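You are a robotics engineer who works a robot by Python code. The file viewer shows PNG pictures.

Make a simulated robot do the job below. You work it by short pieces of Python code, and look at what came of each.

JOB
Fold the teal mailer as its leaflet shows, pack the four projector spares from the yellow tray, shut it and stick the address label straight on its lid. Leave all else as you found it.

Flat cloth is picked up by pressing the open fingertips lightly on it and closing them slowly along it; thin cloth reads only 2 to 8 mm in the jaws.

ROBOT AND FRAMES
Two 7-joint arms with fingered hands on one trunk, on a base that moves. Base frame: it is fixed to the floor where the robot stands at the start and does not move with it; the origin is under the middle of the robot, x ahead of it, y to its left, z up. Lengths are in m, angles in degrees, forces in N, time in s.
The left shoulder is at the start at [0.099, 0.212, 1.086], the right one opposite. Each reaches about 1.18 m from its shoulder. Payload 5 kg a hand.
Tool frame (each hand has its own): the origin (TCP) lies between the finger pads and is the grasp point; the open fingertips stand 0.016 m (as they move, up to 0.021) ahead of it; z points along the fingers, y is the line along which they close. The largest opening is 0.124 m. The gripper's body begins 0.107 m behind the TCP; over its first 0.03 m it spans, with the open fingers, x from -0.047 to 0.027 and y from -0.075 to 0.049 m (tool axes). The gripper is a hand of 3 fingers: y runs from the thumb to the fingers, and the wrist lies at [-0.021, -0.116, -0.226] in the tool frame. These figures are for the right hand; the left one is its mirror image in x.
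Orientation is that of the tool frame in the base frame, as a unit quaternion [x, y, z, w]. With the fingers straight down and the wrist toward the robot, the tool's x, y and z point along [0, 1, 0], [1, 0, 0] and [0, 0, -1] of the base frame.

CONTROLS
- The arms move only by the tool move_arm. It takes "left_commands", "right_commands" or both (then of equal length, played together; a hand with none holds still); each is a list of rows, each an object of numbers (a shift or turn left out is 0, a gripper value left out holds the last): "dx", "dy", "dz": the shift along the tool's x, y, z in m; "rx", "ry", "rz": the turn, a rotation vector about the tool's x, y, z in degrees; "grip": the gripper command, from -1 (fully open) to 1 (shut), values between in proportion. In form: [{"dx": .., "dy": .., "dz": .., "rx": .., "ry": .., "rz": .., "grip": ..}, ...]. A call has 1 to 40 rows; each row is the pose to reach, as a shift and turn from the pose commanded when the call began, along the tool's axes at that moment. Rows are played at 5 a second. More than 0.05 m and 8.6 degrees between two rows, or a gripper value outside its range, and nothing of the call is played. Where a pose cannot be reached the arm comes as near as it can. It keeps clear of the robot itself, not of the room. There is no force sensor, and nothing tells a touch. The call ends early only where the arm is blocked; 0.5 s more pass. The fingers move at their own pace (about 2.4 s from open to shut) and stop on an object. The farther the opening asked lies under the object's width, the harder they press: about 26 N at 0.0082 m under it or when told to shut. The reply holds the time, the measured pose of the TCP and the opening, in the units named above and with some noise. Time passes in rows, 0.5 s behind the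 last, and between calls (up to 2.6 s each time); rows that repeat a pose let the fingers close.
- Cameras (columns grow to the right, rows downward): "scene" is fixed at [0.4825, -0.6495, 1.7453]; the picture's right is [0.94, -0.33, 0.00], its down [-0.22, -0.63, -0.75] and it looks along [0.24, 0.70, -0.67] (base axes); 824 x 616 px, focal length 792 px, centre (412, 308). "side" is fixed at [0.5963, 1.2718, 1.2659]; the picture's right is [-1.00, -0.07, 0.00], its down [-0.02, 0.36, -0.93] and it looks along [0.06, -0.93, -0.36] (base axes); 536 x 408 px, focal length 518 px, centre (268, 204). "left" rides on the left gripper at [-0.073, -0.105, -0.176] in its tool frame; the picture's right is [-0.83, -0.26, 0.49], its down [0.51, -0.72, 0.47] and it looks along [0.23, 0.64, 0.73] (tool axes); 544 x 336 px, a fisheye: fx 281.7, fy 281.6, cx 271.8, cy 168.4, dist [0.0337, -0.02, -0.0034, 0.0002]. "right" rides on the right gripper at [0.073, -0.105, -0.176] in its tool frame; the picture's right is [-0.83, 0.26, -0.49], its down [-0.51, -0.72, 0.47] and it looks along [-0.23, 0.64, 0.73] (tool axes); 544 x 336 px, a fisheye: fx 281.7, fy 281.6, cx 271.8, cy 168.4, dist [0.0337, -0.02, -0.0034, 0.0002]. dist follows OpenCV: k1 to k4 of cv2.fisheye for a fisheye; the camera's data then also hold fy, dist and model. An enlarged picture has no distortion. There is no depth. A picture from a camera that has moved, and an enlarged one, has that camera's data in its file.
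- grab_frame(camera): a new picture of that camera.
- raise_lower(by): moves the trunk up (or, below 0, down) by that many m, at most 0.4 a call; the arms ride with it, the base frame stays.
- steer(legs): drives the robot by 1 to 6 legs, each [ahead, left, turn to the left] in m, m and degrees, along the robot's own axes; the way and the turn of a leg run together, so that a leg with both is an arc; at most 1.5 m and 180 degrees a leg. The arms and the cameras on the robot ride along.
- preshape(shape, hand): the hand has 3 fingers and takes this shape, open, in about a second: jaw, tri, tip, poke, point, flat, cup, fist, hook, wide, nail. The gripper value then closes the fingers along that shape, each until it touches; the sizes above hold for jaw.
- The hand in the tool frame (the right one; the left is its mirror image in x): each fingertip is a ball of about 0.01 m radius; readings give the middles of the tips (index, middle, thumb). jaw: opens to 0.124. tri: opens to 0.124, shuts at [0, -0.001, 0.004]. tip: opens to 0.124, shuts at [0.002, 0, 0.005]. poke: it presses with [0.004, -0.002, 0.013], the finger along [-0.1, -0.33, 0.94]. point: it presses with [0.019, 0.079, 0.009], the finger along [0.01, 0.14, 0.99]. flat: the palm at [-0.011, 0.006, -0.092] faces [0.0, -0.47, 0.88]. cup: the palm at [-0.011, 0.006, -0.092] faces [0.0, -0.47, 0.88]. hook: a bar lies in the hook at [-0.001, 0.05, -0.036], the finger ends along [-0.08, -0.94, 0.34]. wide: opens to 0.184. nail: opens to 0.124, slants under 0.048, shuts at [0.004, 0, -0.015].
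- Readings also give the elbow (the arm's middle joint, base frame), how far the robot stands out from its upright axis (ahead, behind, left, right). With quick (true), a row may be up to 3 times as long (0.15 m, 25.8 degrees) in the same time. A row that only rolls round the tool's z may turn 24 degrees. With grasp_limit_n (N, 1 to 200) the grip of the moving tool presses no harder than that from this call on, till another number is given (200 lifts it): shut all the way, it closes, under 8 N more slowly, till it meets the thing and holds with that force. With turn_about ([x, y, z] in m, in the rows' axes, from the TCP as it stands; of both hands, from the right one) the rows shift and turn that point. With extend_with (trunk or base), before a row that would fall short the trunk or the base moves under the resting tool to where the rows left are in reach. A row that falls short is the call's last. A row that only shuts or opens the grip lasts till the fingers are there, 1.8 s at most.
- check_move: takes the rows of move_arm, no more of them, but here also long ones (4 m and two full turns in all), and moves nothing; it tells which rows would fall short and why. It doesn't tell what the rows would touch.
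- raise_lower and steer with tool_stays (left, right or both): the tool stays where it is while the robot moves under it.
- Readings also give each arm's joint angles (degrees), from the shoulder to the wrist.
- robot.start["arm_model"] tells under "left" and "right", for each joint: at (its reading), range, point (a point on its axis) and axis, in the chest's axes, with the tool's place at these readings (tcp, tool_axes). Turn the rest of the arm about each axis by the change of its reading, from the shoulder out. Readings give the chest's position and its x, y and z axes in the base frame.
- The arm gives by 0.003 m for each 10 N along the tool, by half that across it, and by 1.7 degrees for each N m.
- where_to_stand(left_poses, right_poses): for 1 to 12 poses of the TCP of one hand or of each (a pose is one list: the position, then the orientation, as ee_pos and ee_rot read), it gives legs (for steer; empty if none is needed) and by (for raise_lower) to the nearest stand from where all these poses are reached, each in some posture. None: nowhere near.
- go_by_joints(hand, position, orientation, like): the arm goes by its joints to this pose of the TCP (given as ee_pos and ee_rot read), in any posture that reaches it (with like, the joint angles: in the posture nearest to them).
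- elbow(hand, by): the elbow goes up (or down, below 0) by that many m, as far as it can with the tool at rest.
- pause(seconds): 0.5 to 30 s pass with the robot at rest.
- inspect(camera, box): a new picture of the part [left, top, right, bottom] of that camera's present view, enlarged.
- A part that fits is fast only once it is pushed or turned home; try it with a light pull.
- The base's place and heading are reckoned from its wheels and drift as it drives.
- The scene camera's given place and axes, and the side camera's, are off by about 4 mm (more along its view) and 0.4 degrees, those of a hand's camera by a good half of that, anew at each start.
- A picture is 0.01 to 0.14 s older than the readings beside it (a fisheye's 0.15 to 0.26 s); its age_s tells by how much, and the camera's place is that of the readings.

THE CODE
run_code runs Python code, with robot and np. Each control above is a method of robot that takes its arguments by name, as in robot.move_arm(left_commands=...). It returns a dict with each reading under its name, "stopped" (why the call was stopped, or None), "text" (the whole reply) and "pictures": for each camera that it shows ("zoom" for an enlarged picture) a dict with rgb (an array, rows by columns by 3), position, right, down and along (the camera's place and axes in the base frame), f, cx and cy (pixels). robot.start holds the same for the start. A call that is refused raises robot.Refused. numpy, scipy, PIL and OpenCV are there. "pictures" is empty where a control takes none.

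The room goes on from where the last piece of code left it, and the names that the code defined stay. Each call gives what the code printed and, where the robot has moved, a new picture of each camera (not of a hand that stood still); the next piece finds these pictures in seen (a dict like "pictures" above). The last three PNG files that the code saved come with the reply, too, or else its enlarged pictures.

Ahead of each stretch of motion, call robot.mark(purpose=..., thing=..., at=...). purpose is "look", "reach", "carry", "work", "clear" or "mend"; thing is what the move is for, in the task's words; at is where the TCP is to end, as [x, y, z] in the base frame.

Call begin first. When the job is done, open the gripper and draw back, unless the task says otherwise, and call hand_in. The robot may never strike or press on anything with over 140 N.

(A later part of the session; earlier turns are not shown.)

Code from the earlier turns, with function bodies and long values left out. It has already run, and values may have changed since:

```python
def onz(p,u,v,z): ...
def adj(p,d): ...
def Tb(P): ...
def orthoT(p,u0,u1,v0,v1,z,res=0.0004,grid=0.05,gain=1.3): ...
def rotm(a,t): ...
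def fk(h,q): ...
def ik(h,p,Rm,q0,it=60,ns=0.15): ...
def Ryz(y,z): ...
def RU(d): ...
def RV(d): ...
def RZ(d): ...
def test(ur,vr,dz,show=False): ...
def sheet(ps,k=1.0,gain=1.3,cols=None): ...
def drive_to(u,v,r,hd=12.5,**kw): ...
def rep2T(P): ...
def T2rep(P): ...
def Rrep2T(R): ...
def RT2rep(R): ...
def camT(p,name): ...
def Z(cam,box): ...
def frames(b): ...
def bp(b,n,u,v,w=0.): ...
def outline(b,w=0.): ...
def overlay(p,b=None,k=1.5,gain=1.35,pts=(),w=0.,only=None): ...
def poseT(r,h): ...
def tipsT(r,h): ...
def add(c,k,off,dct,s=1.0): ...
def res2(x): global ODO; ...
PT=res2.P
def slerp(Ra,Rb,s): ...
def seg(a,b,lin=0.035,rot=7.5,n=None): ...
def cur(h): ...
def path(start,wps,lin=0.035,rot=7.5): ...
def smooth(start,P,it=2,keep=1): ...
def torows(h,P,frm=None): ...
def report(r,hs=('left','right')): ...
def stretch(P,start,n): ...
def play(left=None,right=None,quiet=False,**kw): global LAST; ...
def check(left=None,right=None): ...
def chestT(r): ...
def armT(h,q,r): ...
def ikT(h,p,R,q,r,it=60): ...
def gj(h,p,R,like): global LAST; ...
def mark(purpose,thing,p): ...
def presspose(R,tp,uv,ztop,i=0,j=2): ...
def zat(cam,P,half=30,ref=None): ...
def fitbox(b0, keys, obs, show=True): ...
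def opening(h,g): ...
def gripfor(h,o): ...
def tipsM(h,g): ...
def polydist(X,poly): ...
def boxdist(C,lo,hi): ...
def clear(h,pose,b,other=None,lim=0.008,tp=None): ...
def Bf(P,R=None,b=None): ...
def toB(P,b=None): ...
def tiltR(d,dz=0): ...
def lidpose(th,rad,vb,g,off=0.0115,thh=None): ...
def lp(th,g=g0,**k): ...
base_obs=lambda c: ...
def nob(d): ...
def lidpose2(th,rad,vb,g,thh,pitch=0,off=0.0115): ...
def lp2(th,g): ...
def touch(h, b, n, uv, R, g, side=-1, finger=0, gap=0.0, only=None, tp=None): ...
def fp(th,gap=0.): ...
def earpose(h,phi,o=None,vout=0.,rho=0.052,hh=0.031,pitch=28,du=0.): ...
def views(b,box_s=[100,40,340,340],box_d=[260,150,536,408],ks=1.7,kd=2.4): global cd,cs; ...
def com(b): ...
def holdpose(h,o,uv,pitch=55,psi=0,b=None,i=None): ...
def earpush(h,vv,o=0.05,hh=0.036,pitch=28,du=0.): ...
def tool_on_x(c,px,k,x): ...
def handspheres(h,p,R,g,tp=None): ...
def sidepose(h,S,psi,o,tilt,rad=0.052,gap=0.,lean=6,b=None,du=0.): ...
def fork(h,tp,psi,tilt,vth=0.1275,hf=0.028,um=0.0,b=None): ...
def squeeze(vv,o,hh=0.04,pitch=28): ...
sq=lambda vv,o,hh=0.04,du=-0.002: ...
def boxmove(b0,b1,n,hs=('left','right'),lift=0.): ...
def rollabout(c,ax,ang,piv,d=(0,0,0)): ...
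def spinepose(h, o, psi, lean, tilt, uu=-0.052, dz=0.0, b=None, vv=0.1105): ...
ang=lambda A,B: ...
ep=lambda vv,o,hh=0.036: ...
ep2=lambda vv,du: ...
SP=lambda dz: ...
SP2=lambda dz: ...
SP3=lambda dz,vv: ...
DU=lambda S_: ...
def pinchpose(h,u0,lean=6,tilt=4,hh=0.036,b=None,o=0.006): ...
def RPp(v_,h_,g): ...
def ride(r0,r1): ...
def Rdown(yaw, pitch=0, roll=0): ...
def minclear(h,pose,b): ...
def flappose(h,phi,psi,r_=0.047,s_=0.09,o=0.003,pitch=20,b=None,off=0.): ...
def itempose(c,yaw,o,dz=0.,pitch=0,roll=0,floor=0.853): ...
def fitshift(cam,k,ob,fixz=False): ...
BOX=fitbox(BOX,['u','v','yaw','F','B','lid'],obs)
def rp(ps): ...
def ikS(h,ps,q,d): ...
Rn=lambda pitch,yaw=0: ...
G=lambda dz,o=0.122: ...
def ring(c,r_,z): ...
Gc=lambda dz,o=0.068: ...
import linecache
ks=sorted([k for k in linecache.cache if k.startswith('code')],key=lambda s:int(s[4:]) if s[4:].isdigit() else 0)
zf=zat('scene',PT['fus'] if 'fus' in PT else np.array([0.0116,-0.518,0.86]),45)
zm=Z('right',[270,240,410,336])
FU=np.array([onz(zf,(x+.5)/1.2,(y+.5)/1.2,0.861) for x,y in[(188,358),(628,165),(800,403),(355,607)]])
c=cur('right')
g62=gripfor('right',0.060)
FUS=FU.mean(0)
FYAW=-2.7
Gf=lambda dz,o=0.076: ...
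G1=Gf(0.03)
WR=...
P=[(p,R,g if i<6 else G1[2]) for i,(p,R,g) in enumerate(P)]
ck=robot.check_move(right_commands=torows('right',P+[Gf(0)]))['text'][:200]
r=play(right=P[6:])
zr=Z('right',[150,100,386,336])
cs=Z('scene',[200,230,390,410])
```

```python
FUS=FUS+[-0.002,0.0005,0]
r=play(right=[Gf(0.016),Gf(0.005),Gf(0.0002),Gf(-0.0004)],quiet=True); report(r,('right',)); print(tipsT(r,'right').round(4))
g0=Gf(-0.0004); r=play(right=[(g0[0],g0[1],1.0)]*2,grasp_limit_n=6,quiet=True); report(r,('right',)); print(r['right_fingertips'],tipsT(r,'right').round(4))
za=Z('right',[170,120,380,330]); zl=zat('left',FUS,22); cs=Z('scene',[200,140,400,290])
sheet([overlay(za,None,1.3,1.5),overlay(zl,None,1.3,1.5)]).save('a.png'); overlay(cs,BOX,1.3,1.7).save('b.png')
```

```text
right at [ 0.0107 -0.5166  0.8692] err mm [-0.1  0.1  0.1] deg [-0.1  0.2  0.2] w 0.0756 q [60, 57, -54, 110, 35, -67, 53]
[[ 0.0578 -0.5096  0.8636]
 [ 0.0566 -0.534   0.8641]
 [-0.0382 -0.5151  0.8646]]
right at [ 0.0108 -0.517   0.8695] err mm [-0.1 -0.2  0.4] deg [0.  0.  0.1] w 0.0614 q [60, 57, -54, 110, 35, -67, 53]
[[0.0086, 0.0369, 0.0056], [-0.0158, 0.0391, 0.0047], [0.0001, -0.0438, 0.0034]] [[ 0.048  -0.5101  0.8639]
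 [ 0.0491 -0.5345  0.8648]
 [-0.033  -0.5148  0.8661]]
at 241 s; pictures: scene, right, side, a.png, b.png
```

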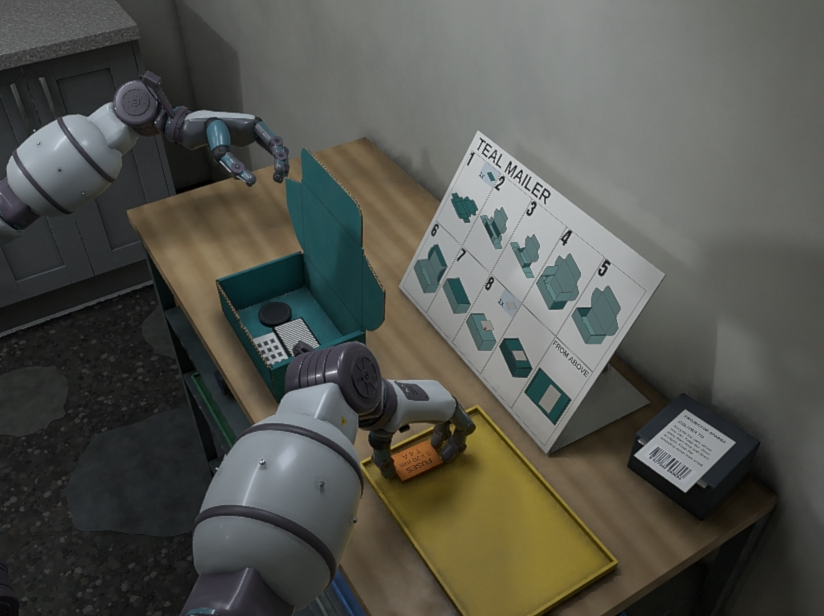

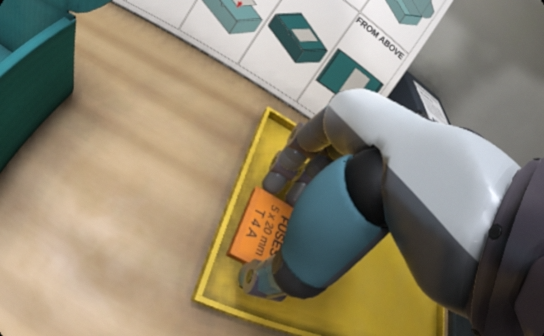

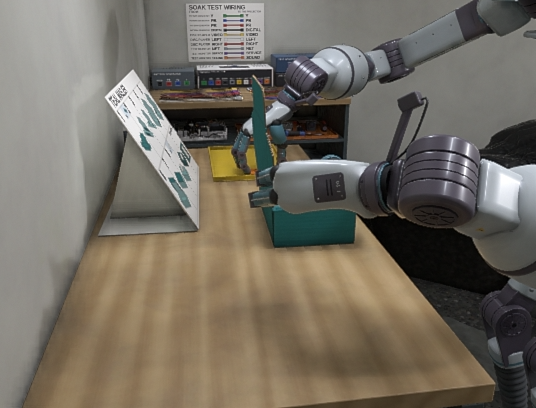

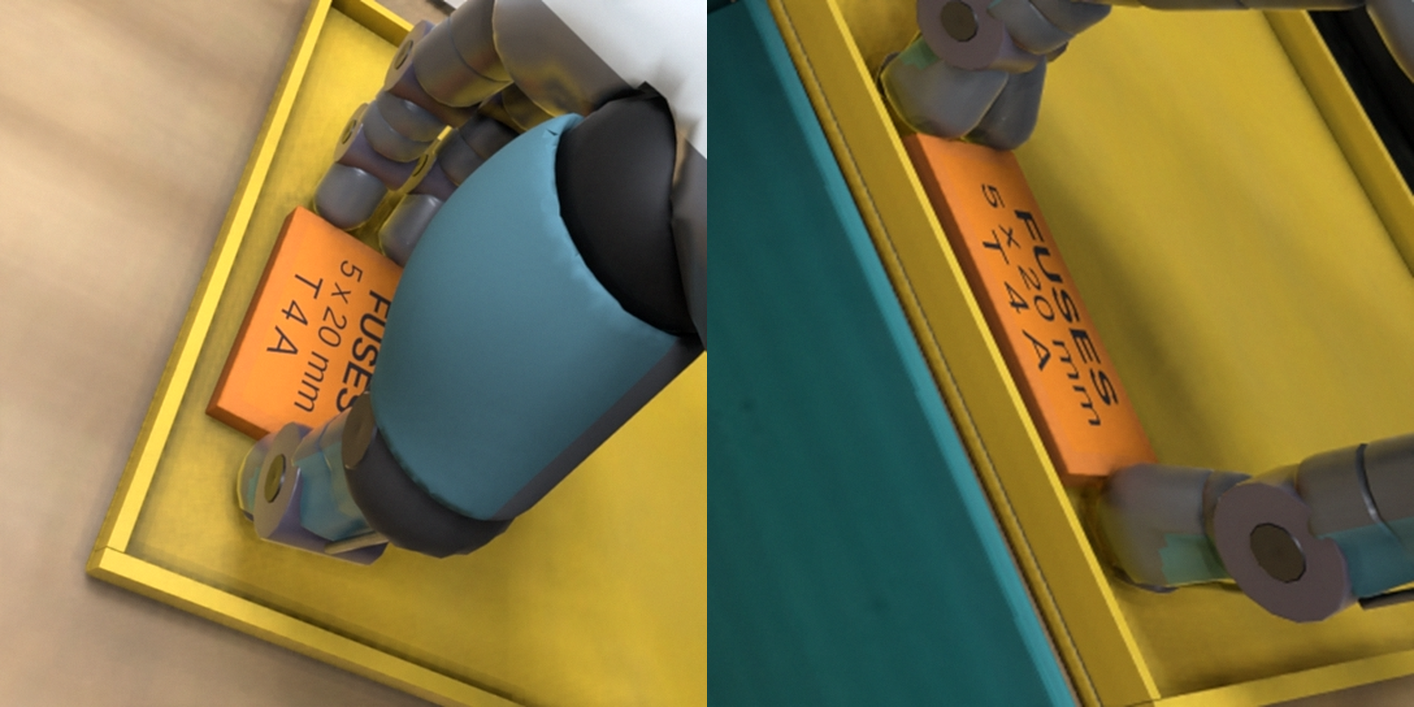

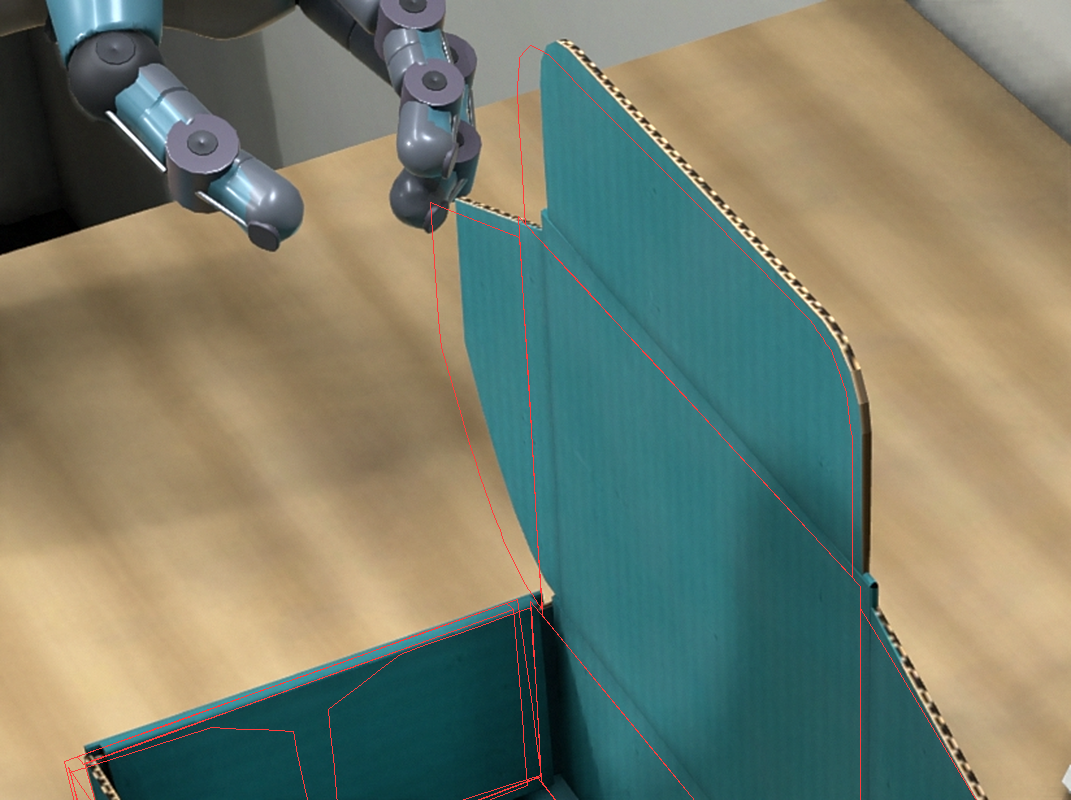

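```python
cs0=Z('scene',[200,230,390,410])
obs=[(cs,1.3,'Dl',(0.263,0.169),(457,199)),(cs,1.3,'Dl',(0.2105,0.169),(466,342)),(cs,1.3,'lid',(0.292,0.1045),(545,211)),(cs,1.3,'lid',(0.292,-0.1045),(872,578)),(cs,1.3,'Sl',(-0.0755,0.189),(87,749)),(cs,1.3,'Sl',(0.0755,0.189),(541,595)),
(cs0,1.1,'Sr',(-0.0755,-0.189),(1288-924,526)),(cs0,1.1,'Dr',(0.263,-0.169),(1715-924,229)),(cs0,1.1,'Dr',(0.2105,-0.169),(1713-924,339))]
BOX=fitbox(BOX,['u','v','yaw','lid'],obs)
c=cur('right'); p,R=poseT(r,'right'); off=R.T@(np.r_[FUS[:2]+[-0.0005,0],p[2]]-p); print('pack in tool',off.round(4))
Rp=Rdown(75); PLf=Bf(np.array([0.001,-0.012,0.0178+0.008+0.002])-Rp@off,Rp)+(1.0,)
print(toB(PLf[0]),clear('right',(PLf[0],PLf[1],gripfor('right',0.076)),BOX,lim=0.012))
mark('carry','fuse pack',PLf[0])
r=play(right=[(c[0]+np.array([-0.0003*i,0.0005*i,dz]),c[1],1.0) for i,dz in enumerate((0.003,0.009,0.017,0.028))],quiet=True); print(r['right_width'],r['right_fingertips'])
za=Z('right',[170,120,380,330]); zl=zat('left',FUS+[0,0,0.025],22); sheet([overlay(za,None,1.3,1.5),overlay(zl,None,1.3,1.5)]).save('a.png')
```

```text
{'u': -0.0293, 'v': -0.2008, 'yaw': -1.2134, 'lid': 0.1742} res mm [-0.  -0.9  0.3 -0.4 -0.7  0.1  0.5  1.7 -0.5  0.2 -0.3 -0.7 -0.1 -1.2
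  0.6  0.7  0.3  0.3]
pack in tool [-0.0018 -0.0034  0.    ]
[ 0.00014568 -0.00823665  0.0278    ] {'middlenail-base': 8, 'indexnail-base': 10, 'indextip-base': 12, 'middletip-base': 12, 'thumbnail-base': 12, 'middlenail-table': 11}
0.0581 [[0.0095, 0.0378, 0.0047], [-0.0158, 0.0384, 0.0047], [0.0003, -0.0416, 0.004]]
at 242 s; pictures: scene, right, side, a.png
```

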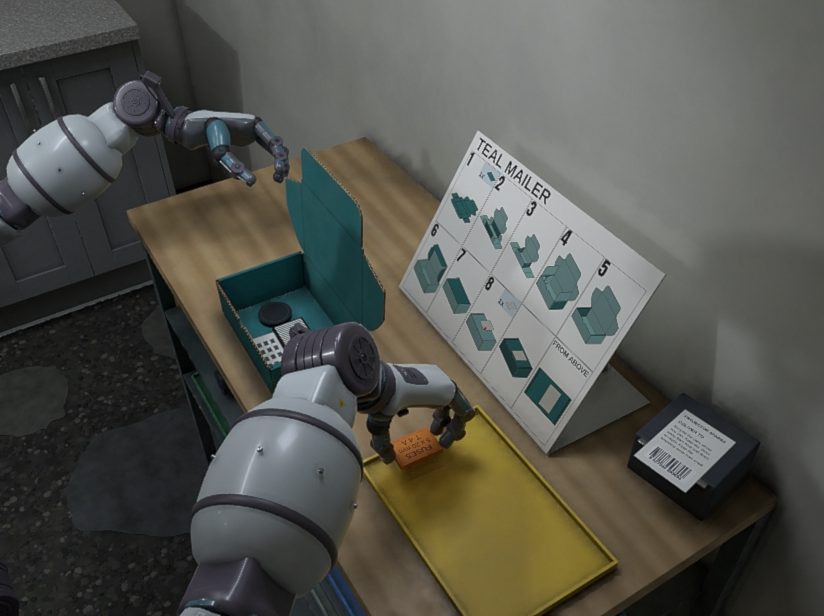

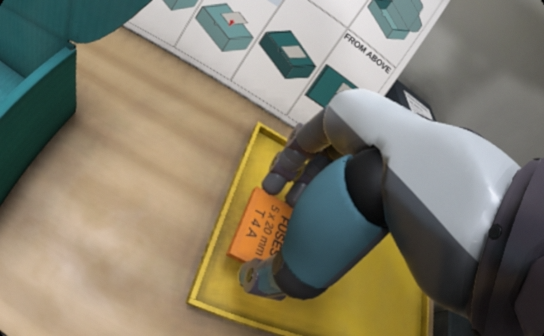

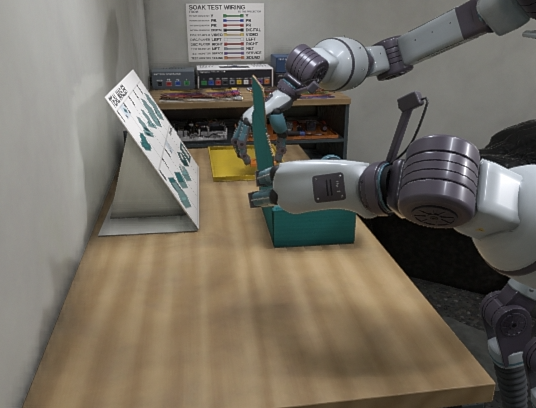

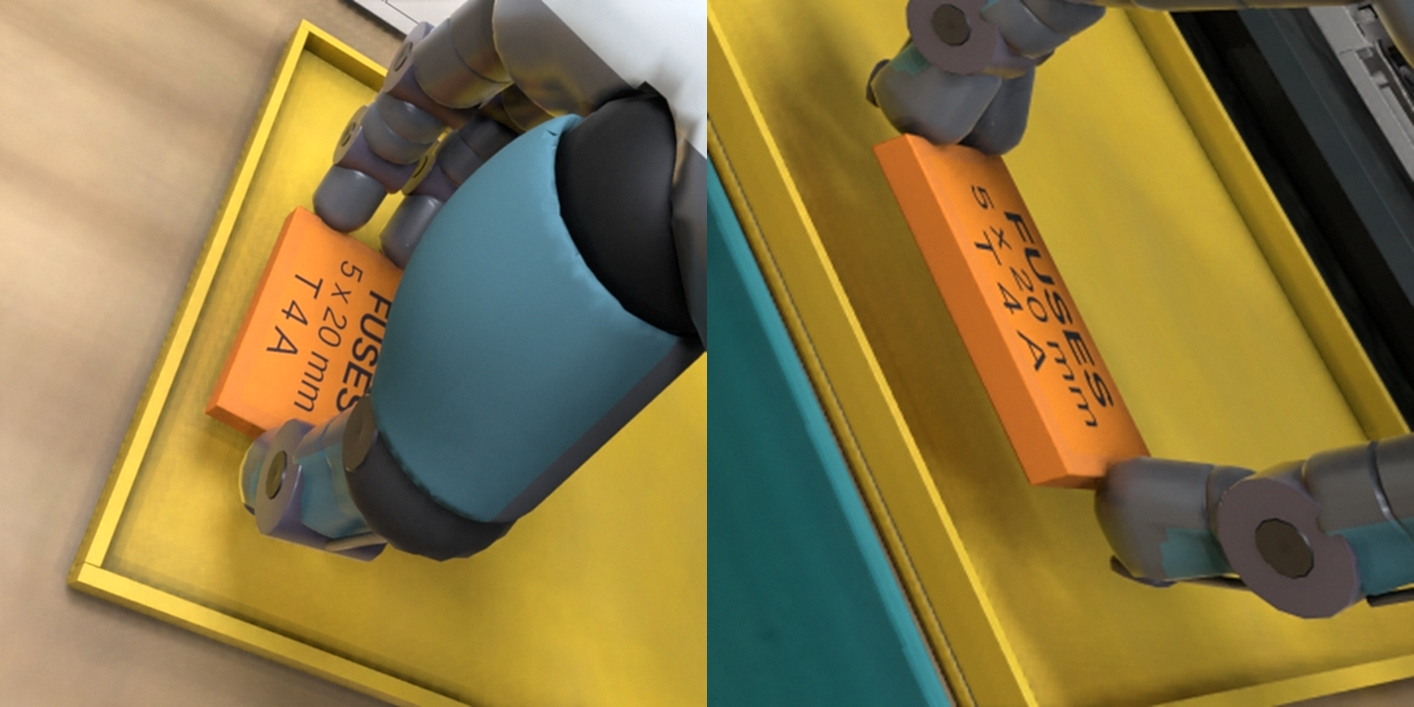

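```python
c=cur('right'); Rp=Rdown(82); PLf=Bf(np.array([0.003,-0.013,0.0178+0.008+0.002])-Rp@off,Rp)+(1.0,)
WR=[(c[0]+[-0.02,0.04,0.055],slerp(c[1],PLf[1],0.28),1.0,0.035),(Bf([-0.015,-0.16,0.122]),slerp(c[1],PLf[1],0.7),1.0,0.04),(Bf([-0.008,-0.02,0.113]),PLf[1],1.0,0.038),(PLf[0]+[-0.002,0,0.045],PLf[1],1.0,0.026),(PLf[0]+[0,0,0.012],PLf[1],1.0,0.018),(PLf[0]+[0,0,0.0],PLf[1],1.0,0.018)]
P=smooth(c,path(c,WR),it=1); bad=[(i,x) for i,x in enumerate([clear('right',(p,R,gripfor('right',0.06)),BOX,lim=0.008,other=cur('left')) for p,R,g in P]) if x]; print(len(P),bad)
ck=robot.check_move(right_commands=torows('right',P))['text'][:200]; print(ck); assert 'every row' in ck
assert all(min(x.values())>=5 for i,x in bad)
r=play(right=P); print(r['right_fingertips'],toB(tipsT(r,'right')).round(4))
zr=Z('right',[130,80,386,336]); zl=Z('left',[270,230,400,336]); sheet([overlay(zr,None,1.6,1.8),overlay(zl,None,1.6,1.8)]).save('a.png')
```

```text
18 []
every row is in reach
right fingertips at the last pose, as now bent (base frame): [[0.59, 0.324, 0.875], [0.615, 0.325, 0.875], [0.604, 0.244, 0.876]]
left at [0.0444 0.0352 1.0157] err mm [-0.9  0.3  0.6] deg [0. 0. 0.] w 0.0347 q [36, 32, 3, 99, 83, -61, 33]
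right at [-0.0259 -0.209   0.8815] err mm [1.9 1.2 2.2] deg [-0.  -0.1  0. ] w 0.0581 q [74, 33, -65, 98, 77, -63, -28]
t 246.5 chest [-0.656 -0.228  1.314]
[[0.0095, 0.0378, 0.0047], [-0.0158, 0.0384, 0.0047], [0.0003, -0.0416, 0.004]] [[-0.0005  0.0306  0.0253]
 [ 0.0246  0.0277  0.0253]
 [-0.0025 -0.0493  0.026 ]]
at 246 s; pictures: scene, right, side, a.png
```

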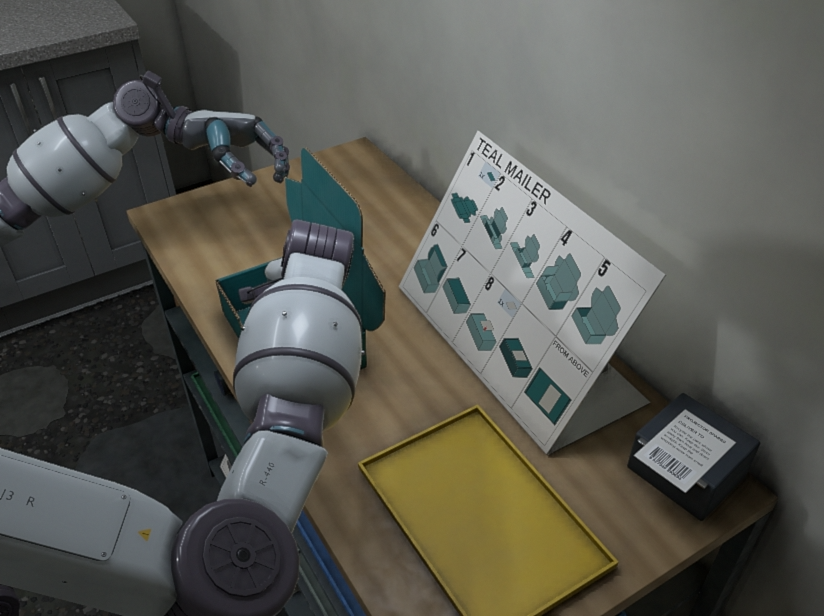

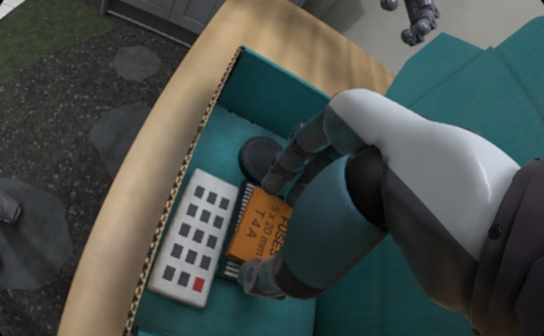

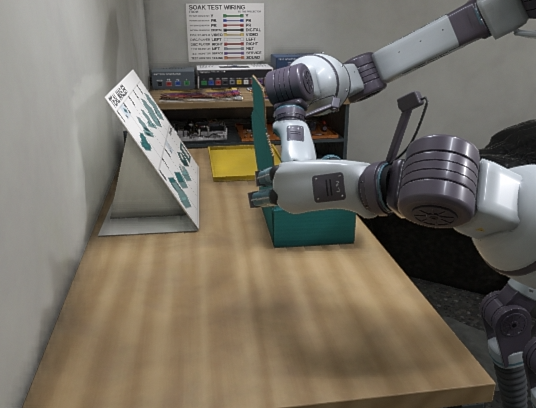

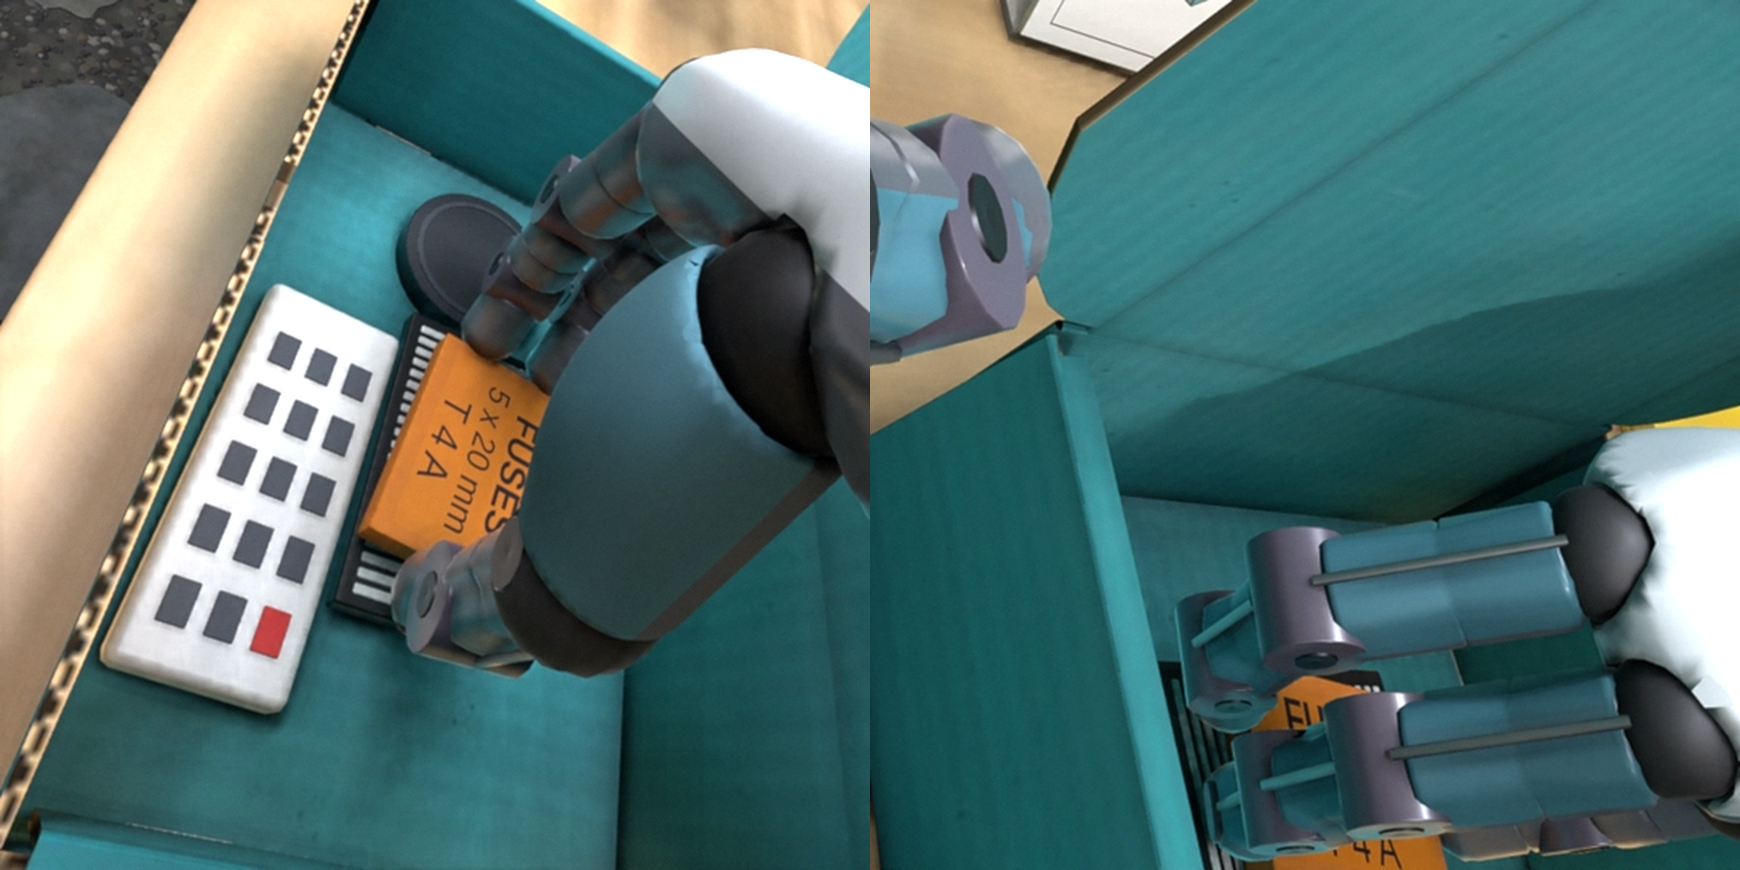

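```python
print('cam',toB(zr['position']).round(4))
f_=lambda x,y,z:toB(onz(zr,(x+.5)/1.6,(y+.5)/1.6,z)).round(4)[:2].tolist()
print('remote front',[f_(x,y,0.8625) for x,y in[(268,296),(190,462),(104,645)]],'back',[f_(x,y,0.8625) for x,y in[(396,345),(288,698)]])
print('wall top inner',[f_(x,y,0.8515+0.073) for x,y in[(359,20),(320,115),(228,325),(130,555),(62,710),(22,812)]])
print('floor left',[f_(x,y,0.853) for x,y in[(333,103),(505,193)]],'floor back',[f_(x,y,0.853) for x,y in[(623,690),(614,850)]])
zz=Z('right',[120,170,230,336]); overlay(zz,None,1.8,2.0).save('a.png')
```

```text
cam [-0.0827 -0.105   0.2073]
remote front [[-0.0634, 0.0174], [-0.0661, -0.0349], [-0.0683, -0.0774]] back [[-0.023, 0.019], [-0.0267, -0.0787]]
wall top inner [[-0.0739, 0.0673], [-0.0737, 0.0296], [-0.0743, -0.0305], [-0.0744, -0.0735], [-0.0747, -0.0949], [-0.0743, -0.1065]]
floor left [[-0.0663, 0.1097], [0.0075, 0.1095]] floor back [[0.0741, -0.0545], [0.0732, -0.0933]]
at 246 s; pictures: a.png
```

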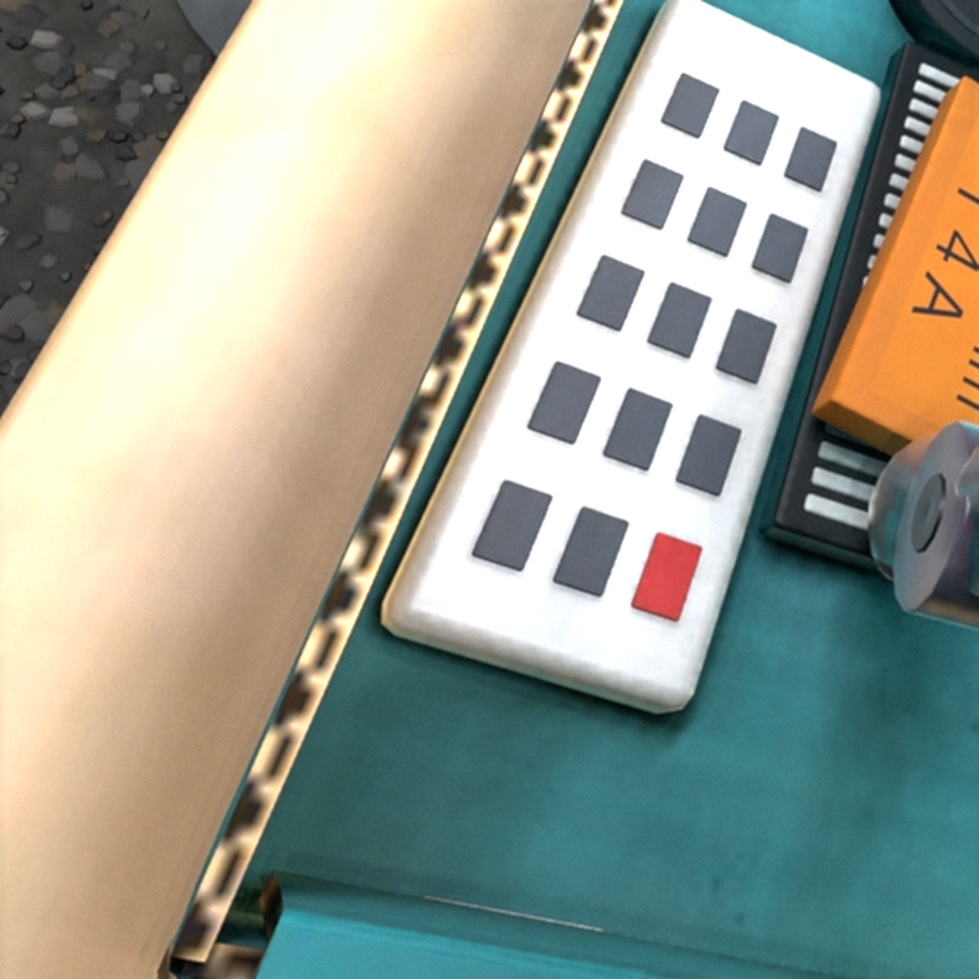

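```python
c=cur('right'); g80=gripfor('right',0.082); g110=gripfor('right',0.11)
Rr_=Rdown(90,5); tp=tipsM('right',g110)[2]
TH=lambda u,v,h:Bf(np.array([u,v,h])-Rr_@tp,Rr_)+(g110,)
h0=0.873-0.8515
low=(c[0]-[0,0,0.0015],c[1],1.0)
A=[(low[0],c[1],g80),(low[0]+[0,0,0.004],c[1],g110),(low[0]+[-0.004,0,0.016],slerp(c[1],TH(0,0,0)[1],0.3),g110)]
Bq=[(0.5*A[-1][0]+0.5*TH(-0.0445,-0.072,h0+0.016)[0]+[0,0,0.002],slerp(c[1],TH(0,0,0)[1],0.75),g110),TH(-0.0445,-0.072,h0+0.014),TH(-0.0455,-0.072,h0+0.006)]
print([(i,clear('right',ps,BOX,lim=0.008)) for i,ps in enumerate(A+Bq+[TH(-0.0455,-0.072,h0),TH(-0.037,-0.072,h0)])])
print(toB(TH(-0.0455,-0.072,h0)[0]+tipsM('right',g110)@TH(0,0,0)[1].T).round(4))
r=play(right=[low],quiet=True)
mark('clear','fuse pack',A[-1][0]); r=play(right=A,quiet=True)
mark('reach','remote, to keep it clear of the tuck',TH(-0.0455,-0.072,h0)[0]); r=play(right=Bq); print(r['right_fingertips'],toB(tipsT(r,'right')).round(4))
zr=Z('right',[130,80,386,336]); overlay(zr,None,1.8,1.8,pts=list(tipsT(r,'right'))).save('a.png')
```

```text
[(0, {'middlenail-base': 7}), (1, {}), (2, {}), (3, {}), (4, {}), (5, {'index-F': 7}), (6, {'index-F': 7}), (7, {})]
[[-0.054   0.0567  0.0304]
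 [-0.0295  0.0567  0.0304]
 [-0.0455 -0.072   0.0215]]
left at [0.0445 0.0353 1.0155] err mm [-0.7  0.4  0.4] deg [0. 0. 0.] w 0.0347 q [36, 32, 3, 99, 83, -61, 33]
right at [-0.0746 -0.2064  0.8889] err mm [0.3 0.8 2. ] deg [-0.3 -0.  -0.1] w 0.1111 q [71, 36, -63, 103, 83, -62, -36]
t 250.4 chest [-0.655 -0.228  1.314]
[[0.0093, 0.065, 0.0049], [-0.0154, 0.064, 0.005], [-0.0001, -0.066, 0.0041]] [[-0.0544  0.0586  0.0379]
 [-0.0297  0.0576  0.0377]
 [-0.0451 -0.0721  0.0279]]
at 250 s; pictures: scene, right, side, a.png
```

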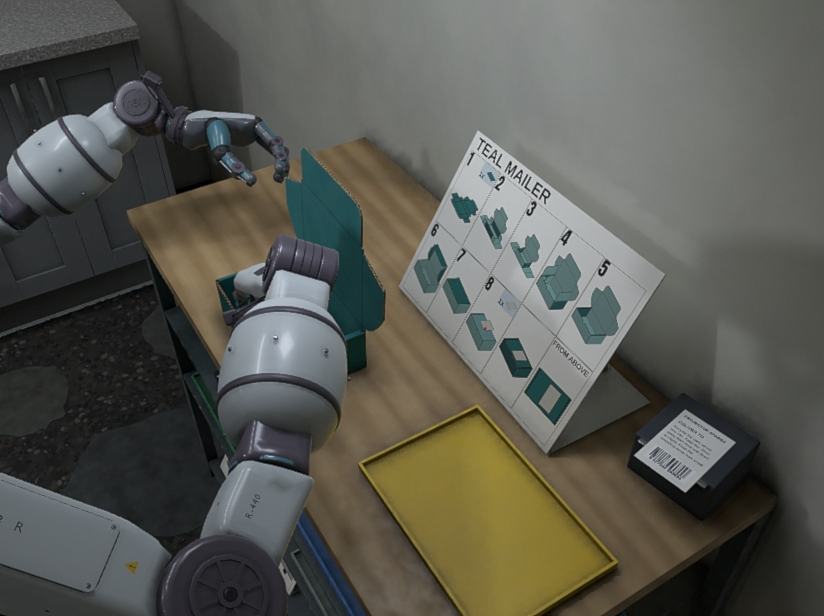

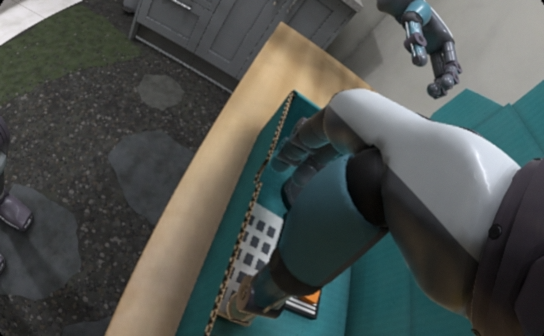

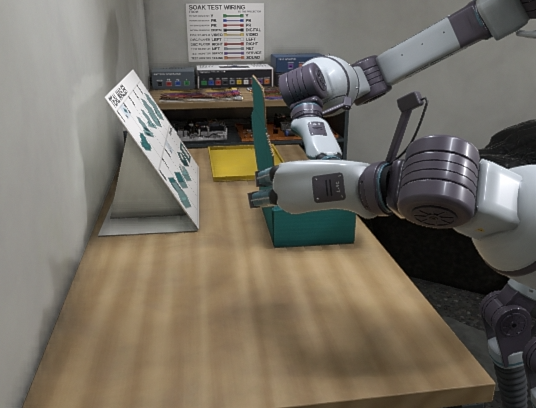

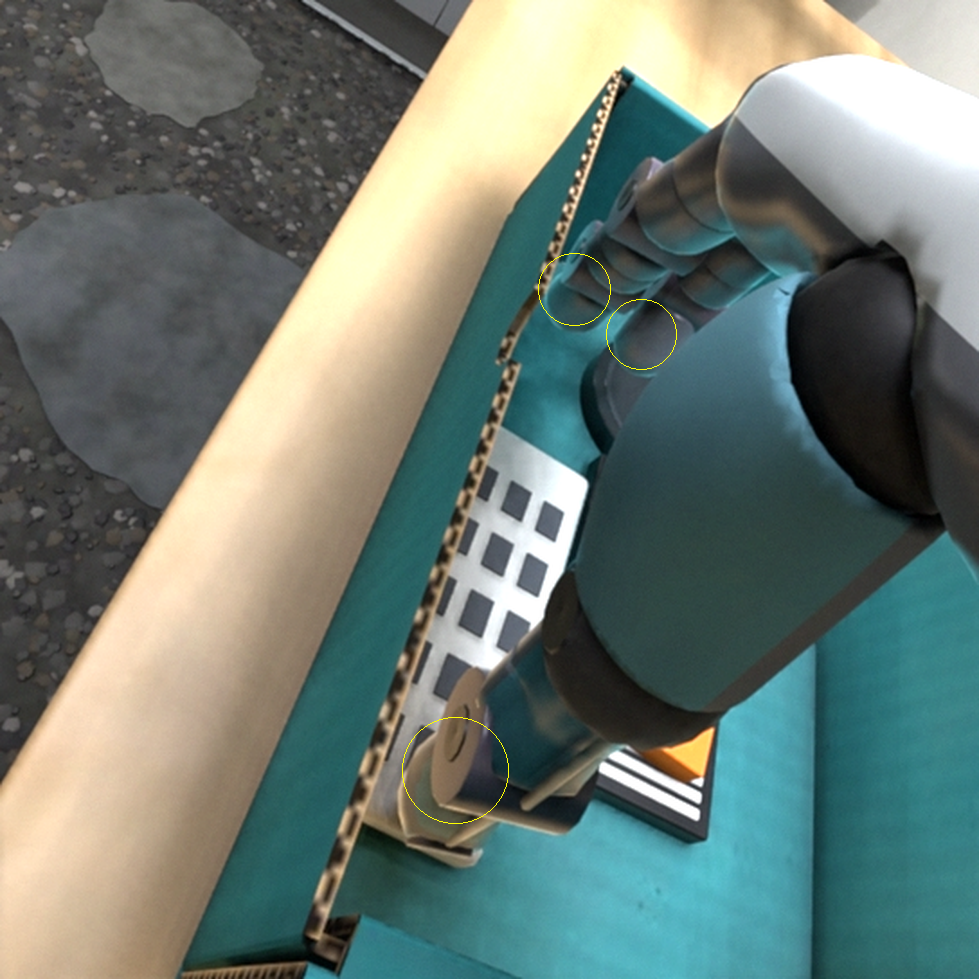

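```python
h1=h0+0.0018
mark('work','remote, to keep it clear of the tuck',TH(-0.0375,-0.072,h1)[0])
r=play(right=[TH(-0.0455,-0.072,h1),TH(-0.0455,-0.072,h1),TH(-0.0415,-0.072,h1),TH(-0.0375,-0.072,h1)]); print(r['right_fingertips'],toB(tipsT(r,'right')).round(4))
zr=Z('right',[130,80,386,336]); overlay(zr,BOX,1.8,1.8,only=['F','base']).save('a.png')
```

```text
left at [0.0444 0.0353 1.0155] err mm [-0.8  0.4  0.4] deg [0. 0. 0.] w 0.0347 q [36, 32, 3, 99, 83, -61, 33]
right at [-0.0661 -0.2075  0.8835] err mm [ 0.8 -0.   0.8] deg [-0.1  0.2  0.1] w 0.1111 q [71, 36, -63, 102, 84, -62, -37]
t 251.5 chest [-0.656 -0.228  1.314]
[[0.0093, 0.065, 0.0049], [-0.0154, 0.064, 0.005], [-0.0001, -0.066, 0.0041]] [[-0.0461  0.0577  0.0327]
 [-0.0214  0.0568  0.0324]
 [-0.0365 -0.0729  0.0223]]
at 251 s; pictures: scene, right, side, a.png
```

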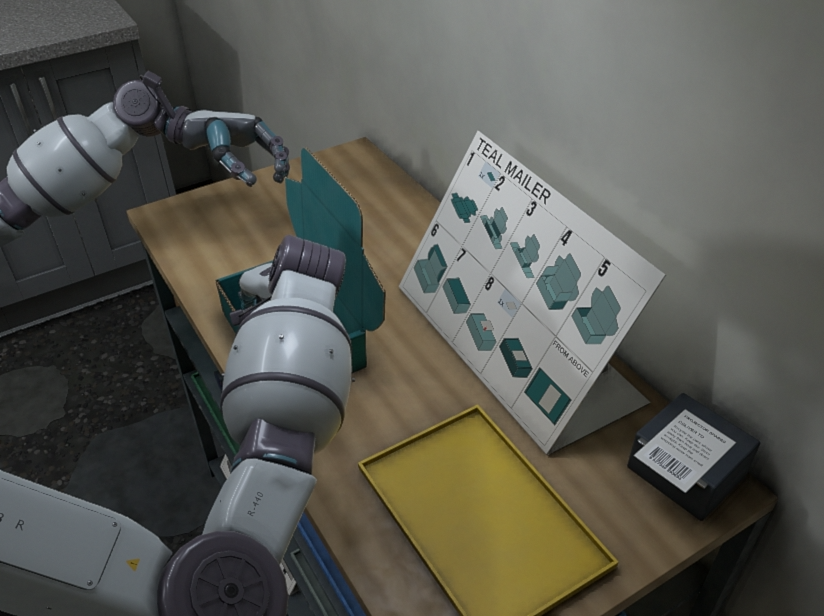

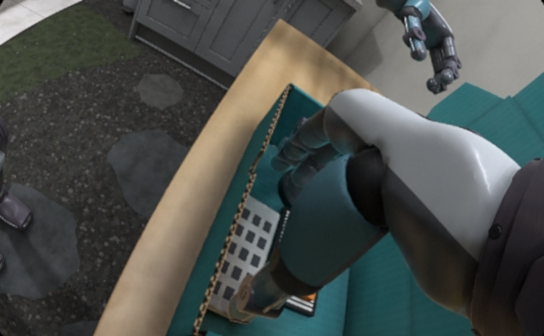

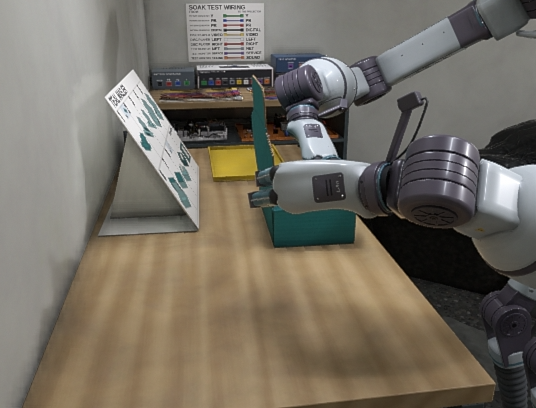

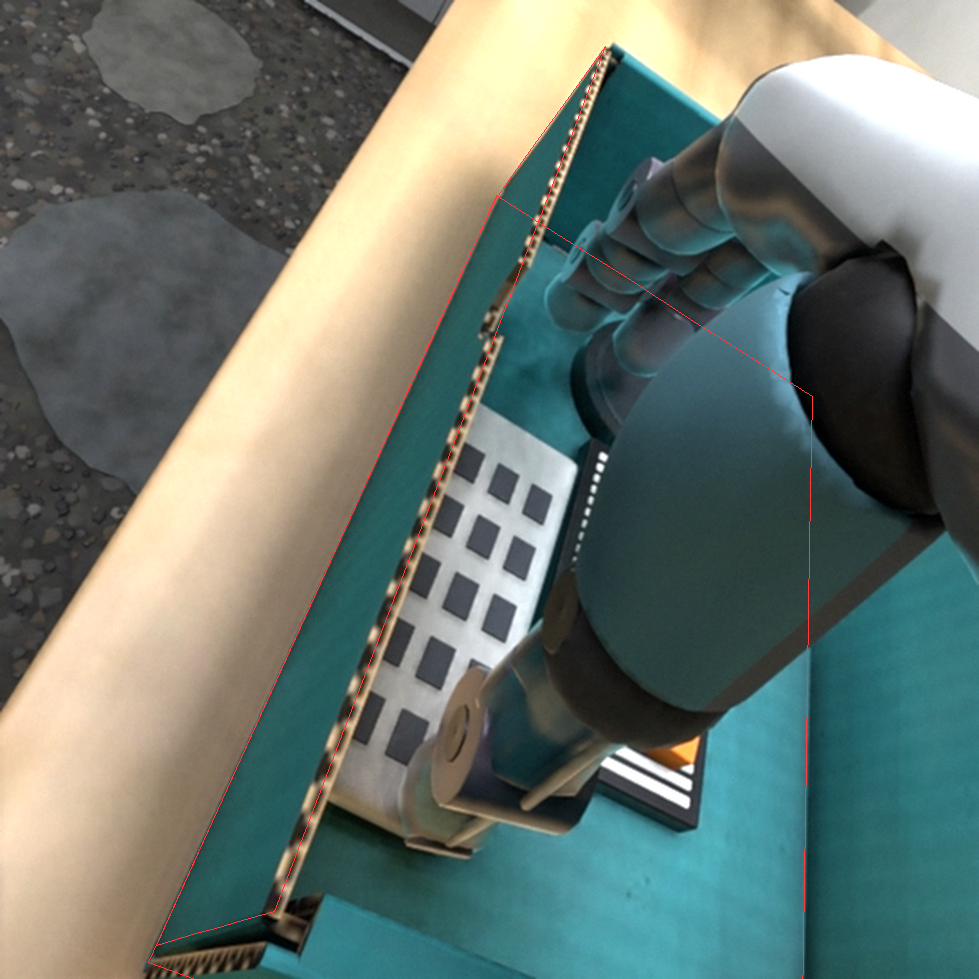

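```python
f_=lambda x,y,z:toB(onz(zr,(x+.5)/1.8,(y+.5)/1.8,z)).round(4)[:2].tolist()
print([f_(x,y,0.8645) for x,y in[(503,482),(483,537),(460,597),(435,665),(407,737)]], f_(697,828,0.861))
print(toB(zr['position']).round(4)); zl=Z('left',[270,230,400,336]); overlay(zl,None,1.6,1.8).save('a.png')
```

```text
[[-0.0432, -0.0006], [-0.0438, -0.0179], [-0.0447, -0.0351], [-0.0453, -0.0522], [-0.0462, -0.0684]] [0.0319, -0.0585]
[-0.1082 -0.1316  0.1996]
at 251 s; pictures: a.png
```

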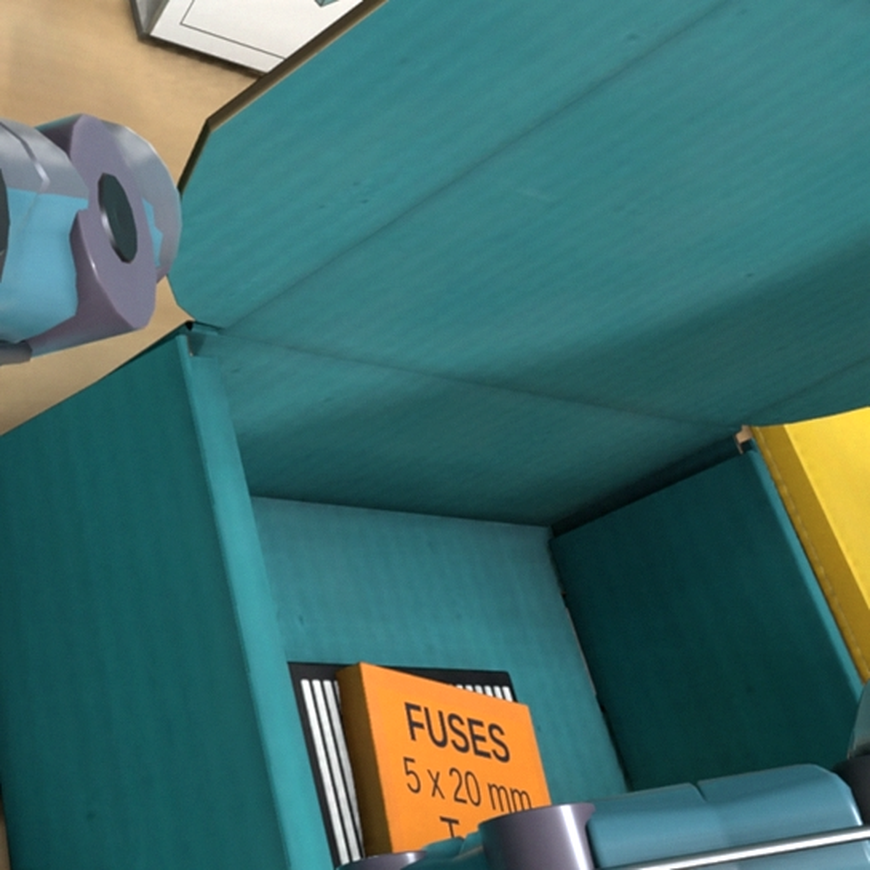

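```python
h1=h0-0.0004
mark('mend','remote, to keep it clear of the tuck',TH(-0.0305,-0.072,h1)[0])
r=play(right=[TH(-0.0378,-0.072,h1),TH(-0.0378,-0.072,h1),TH(-0.034,-0.072,h1),TH(-0.0305,-0.072,h1)]); print(r['right_fingertips'],toB(tipsT(r,'right')).round(4))
zr=Z('right',[130,80,386,336]); overlay(zr,BOX,1.8,1.8,only=['F','base']).save('a.png')
```

```text
left at [0.0442 0.0354 1.0155] err mm [-1.   0.4  0.4] deg [0. 0. 0.] w 0.0347 q [36, 32, 3, 99, 83, -61, 33]
right at [-0.0601 -0.2075  0.8805] err mm [-0.1  0.1  0. ] deg [-0.3  0.1 -0. ] w 0.1095 q [71, 35, -63, 100, 84, -63, -38]
t 252.6 chest [-0.656 -0.228  1.314]
[[0.0093, 0.065, 0.0049], [-0.0154, 0.064, 0.005], [0.0009, -0.0658, 0.0045]] [[-0.0399  0.0578  0.0295]
 [-0.0152  0.0568  0.0293]
 [-0.0316 -0.0726  0.0191]]
at 253 s; pictures: scene, right, side, a.png
```

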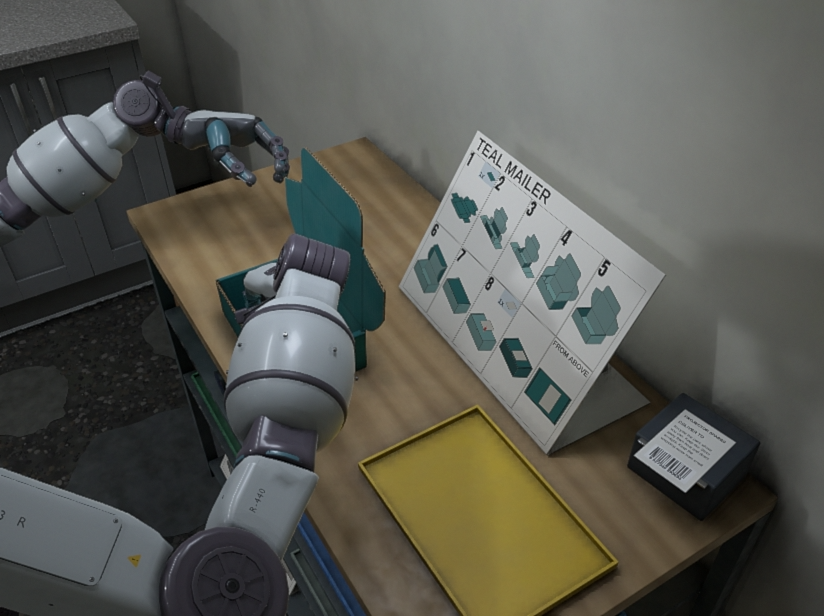

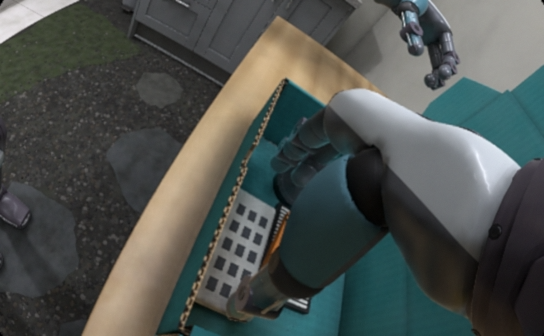

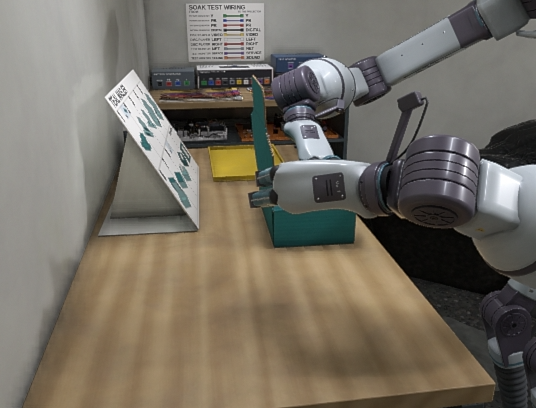

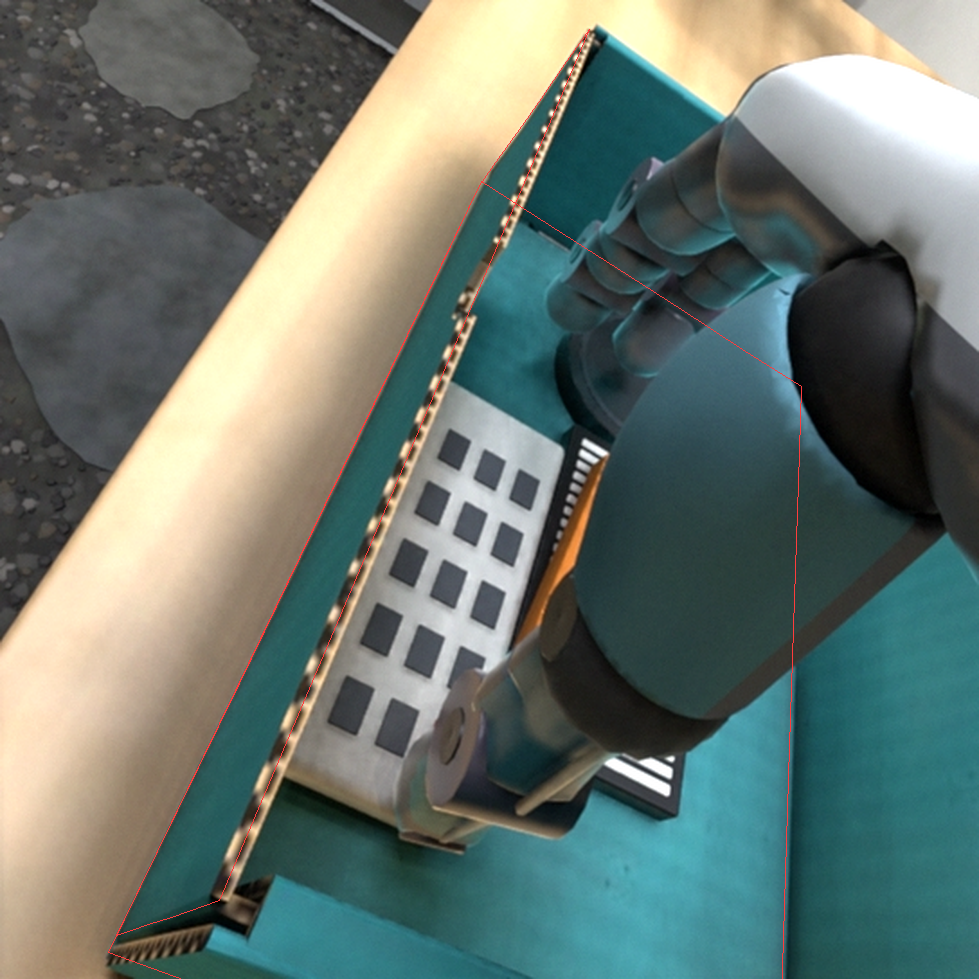

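```python
f_=lambda x,y,z:toB(onz(zr,(x+.5)/1.8,(y+.5)/1.8,z)).round(4)[:2].tolist()
print([f_(x,y,0.8645) for x,y in[(489,469),(469,523),(448,584),(424,651),(397,727)]], f_(676,817,0.861))
print('left col',[f_(x,y,0.8645) for x,y in[(454,449),(351,706)]],'right col',[f_(x,y,0.8645) for x,y in[(524,489),(488,604)]])
print('floor/back',f_(795,700,0.853),f_(787,950,0.853),'front bottom outer',f_(484,183,0.85),f_(110,950,0.85))
```

```text
[[-0.0413, 0.0006], [-0.0417, -0.0164], [-0.0418, -0.0334], [-0.0421, -0.0502], [-0.0423, -0.067]] [0.032, -0.058]
left col [[-0.0521, 0.0008], [-0.0531, -0.0671]] right col [[-0.0303, 0.0005], [-0.0307, -0.0333]]
floor/back [0.0745, -0.0102] [0.0743, -0.0722] front bottom outer [-0.0728, 0.1173] [-0.0739, -0.115]
at 253 s; pictures: none, as the robot has not moved
```

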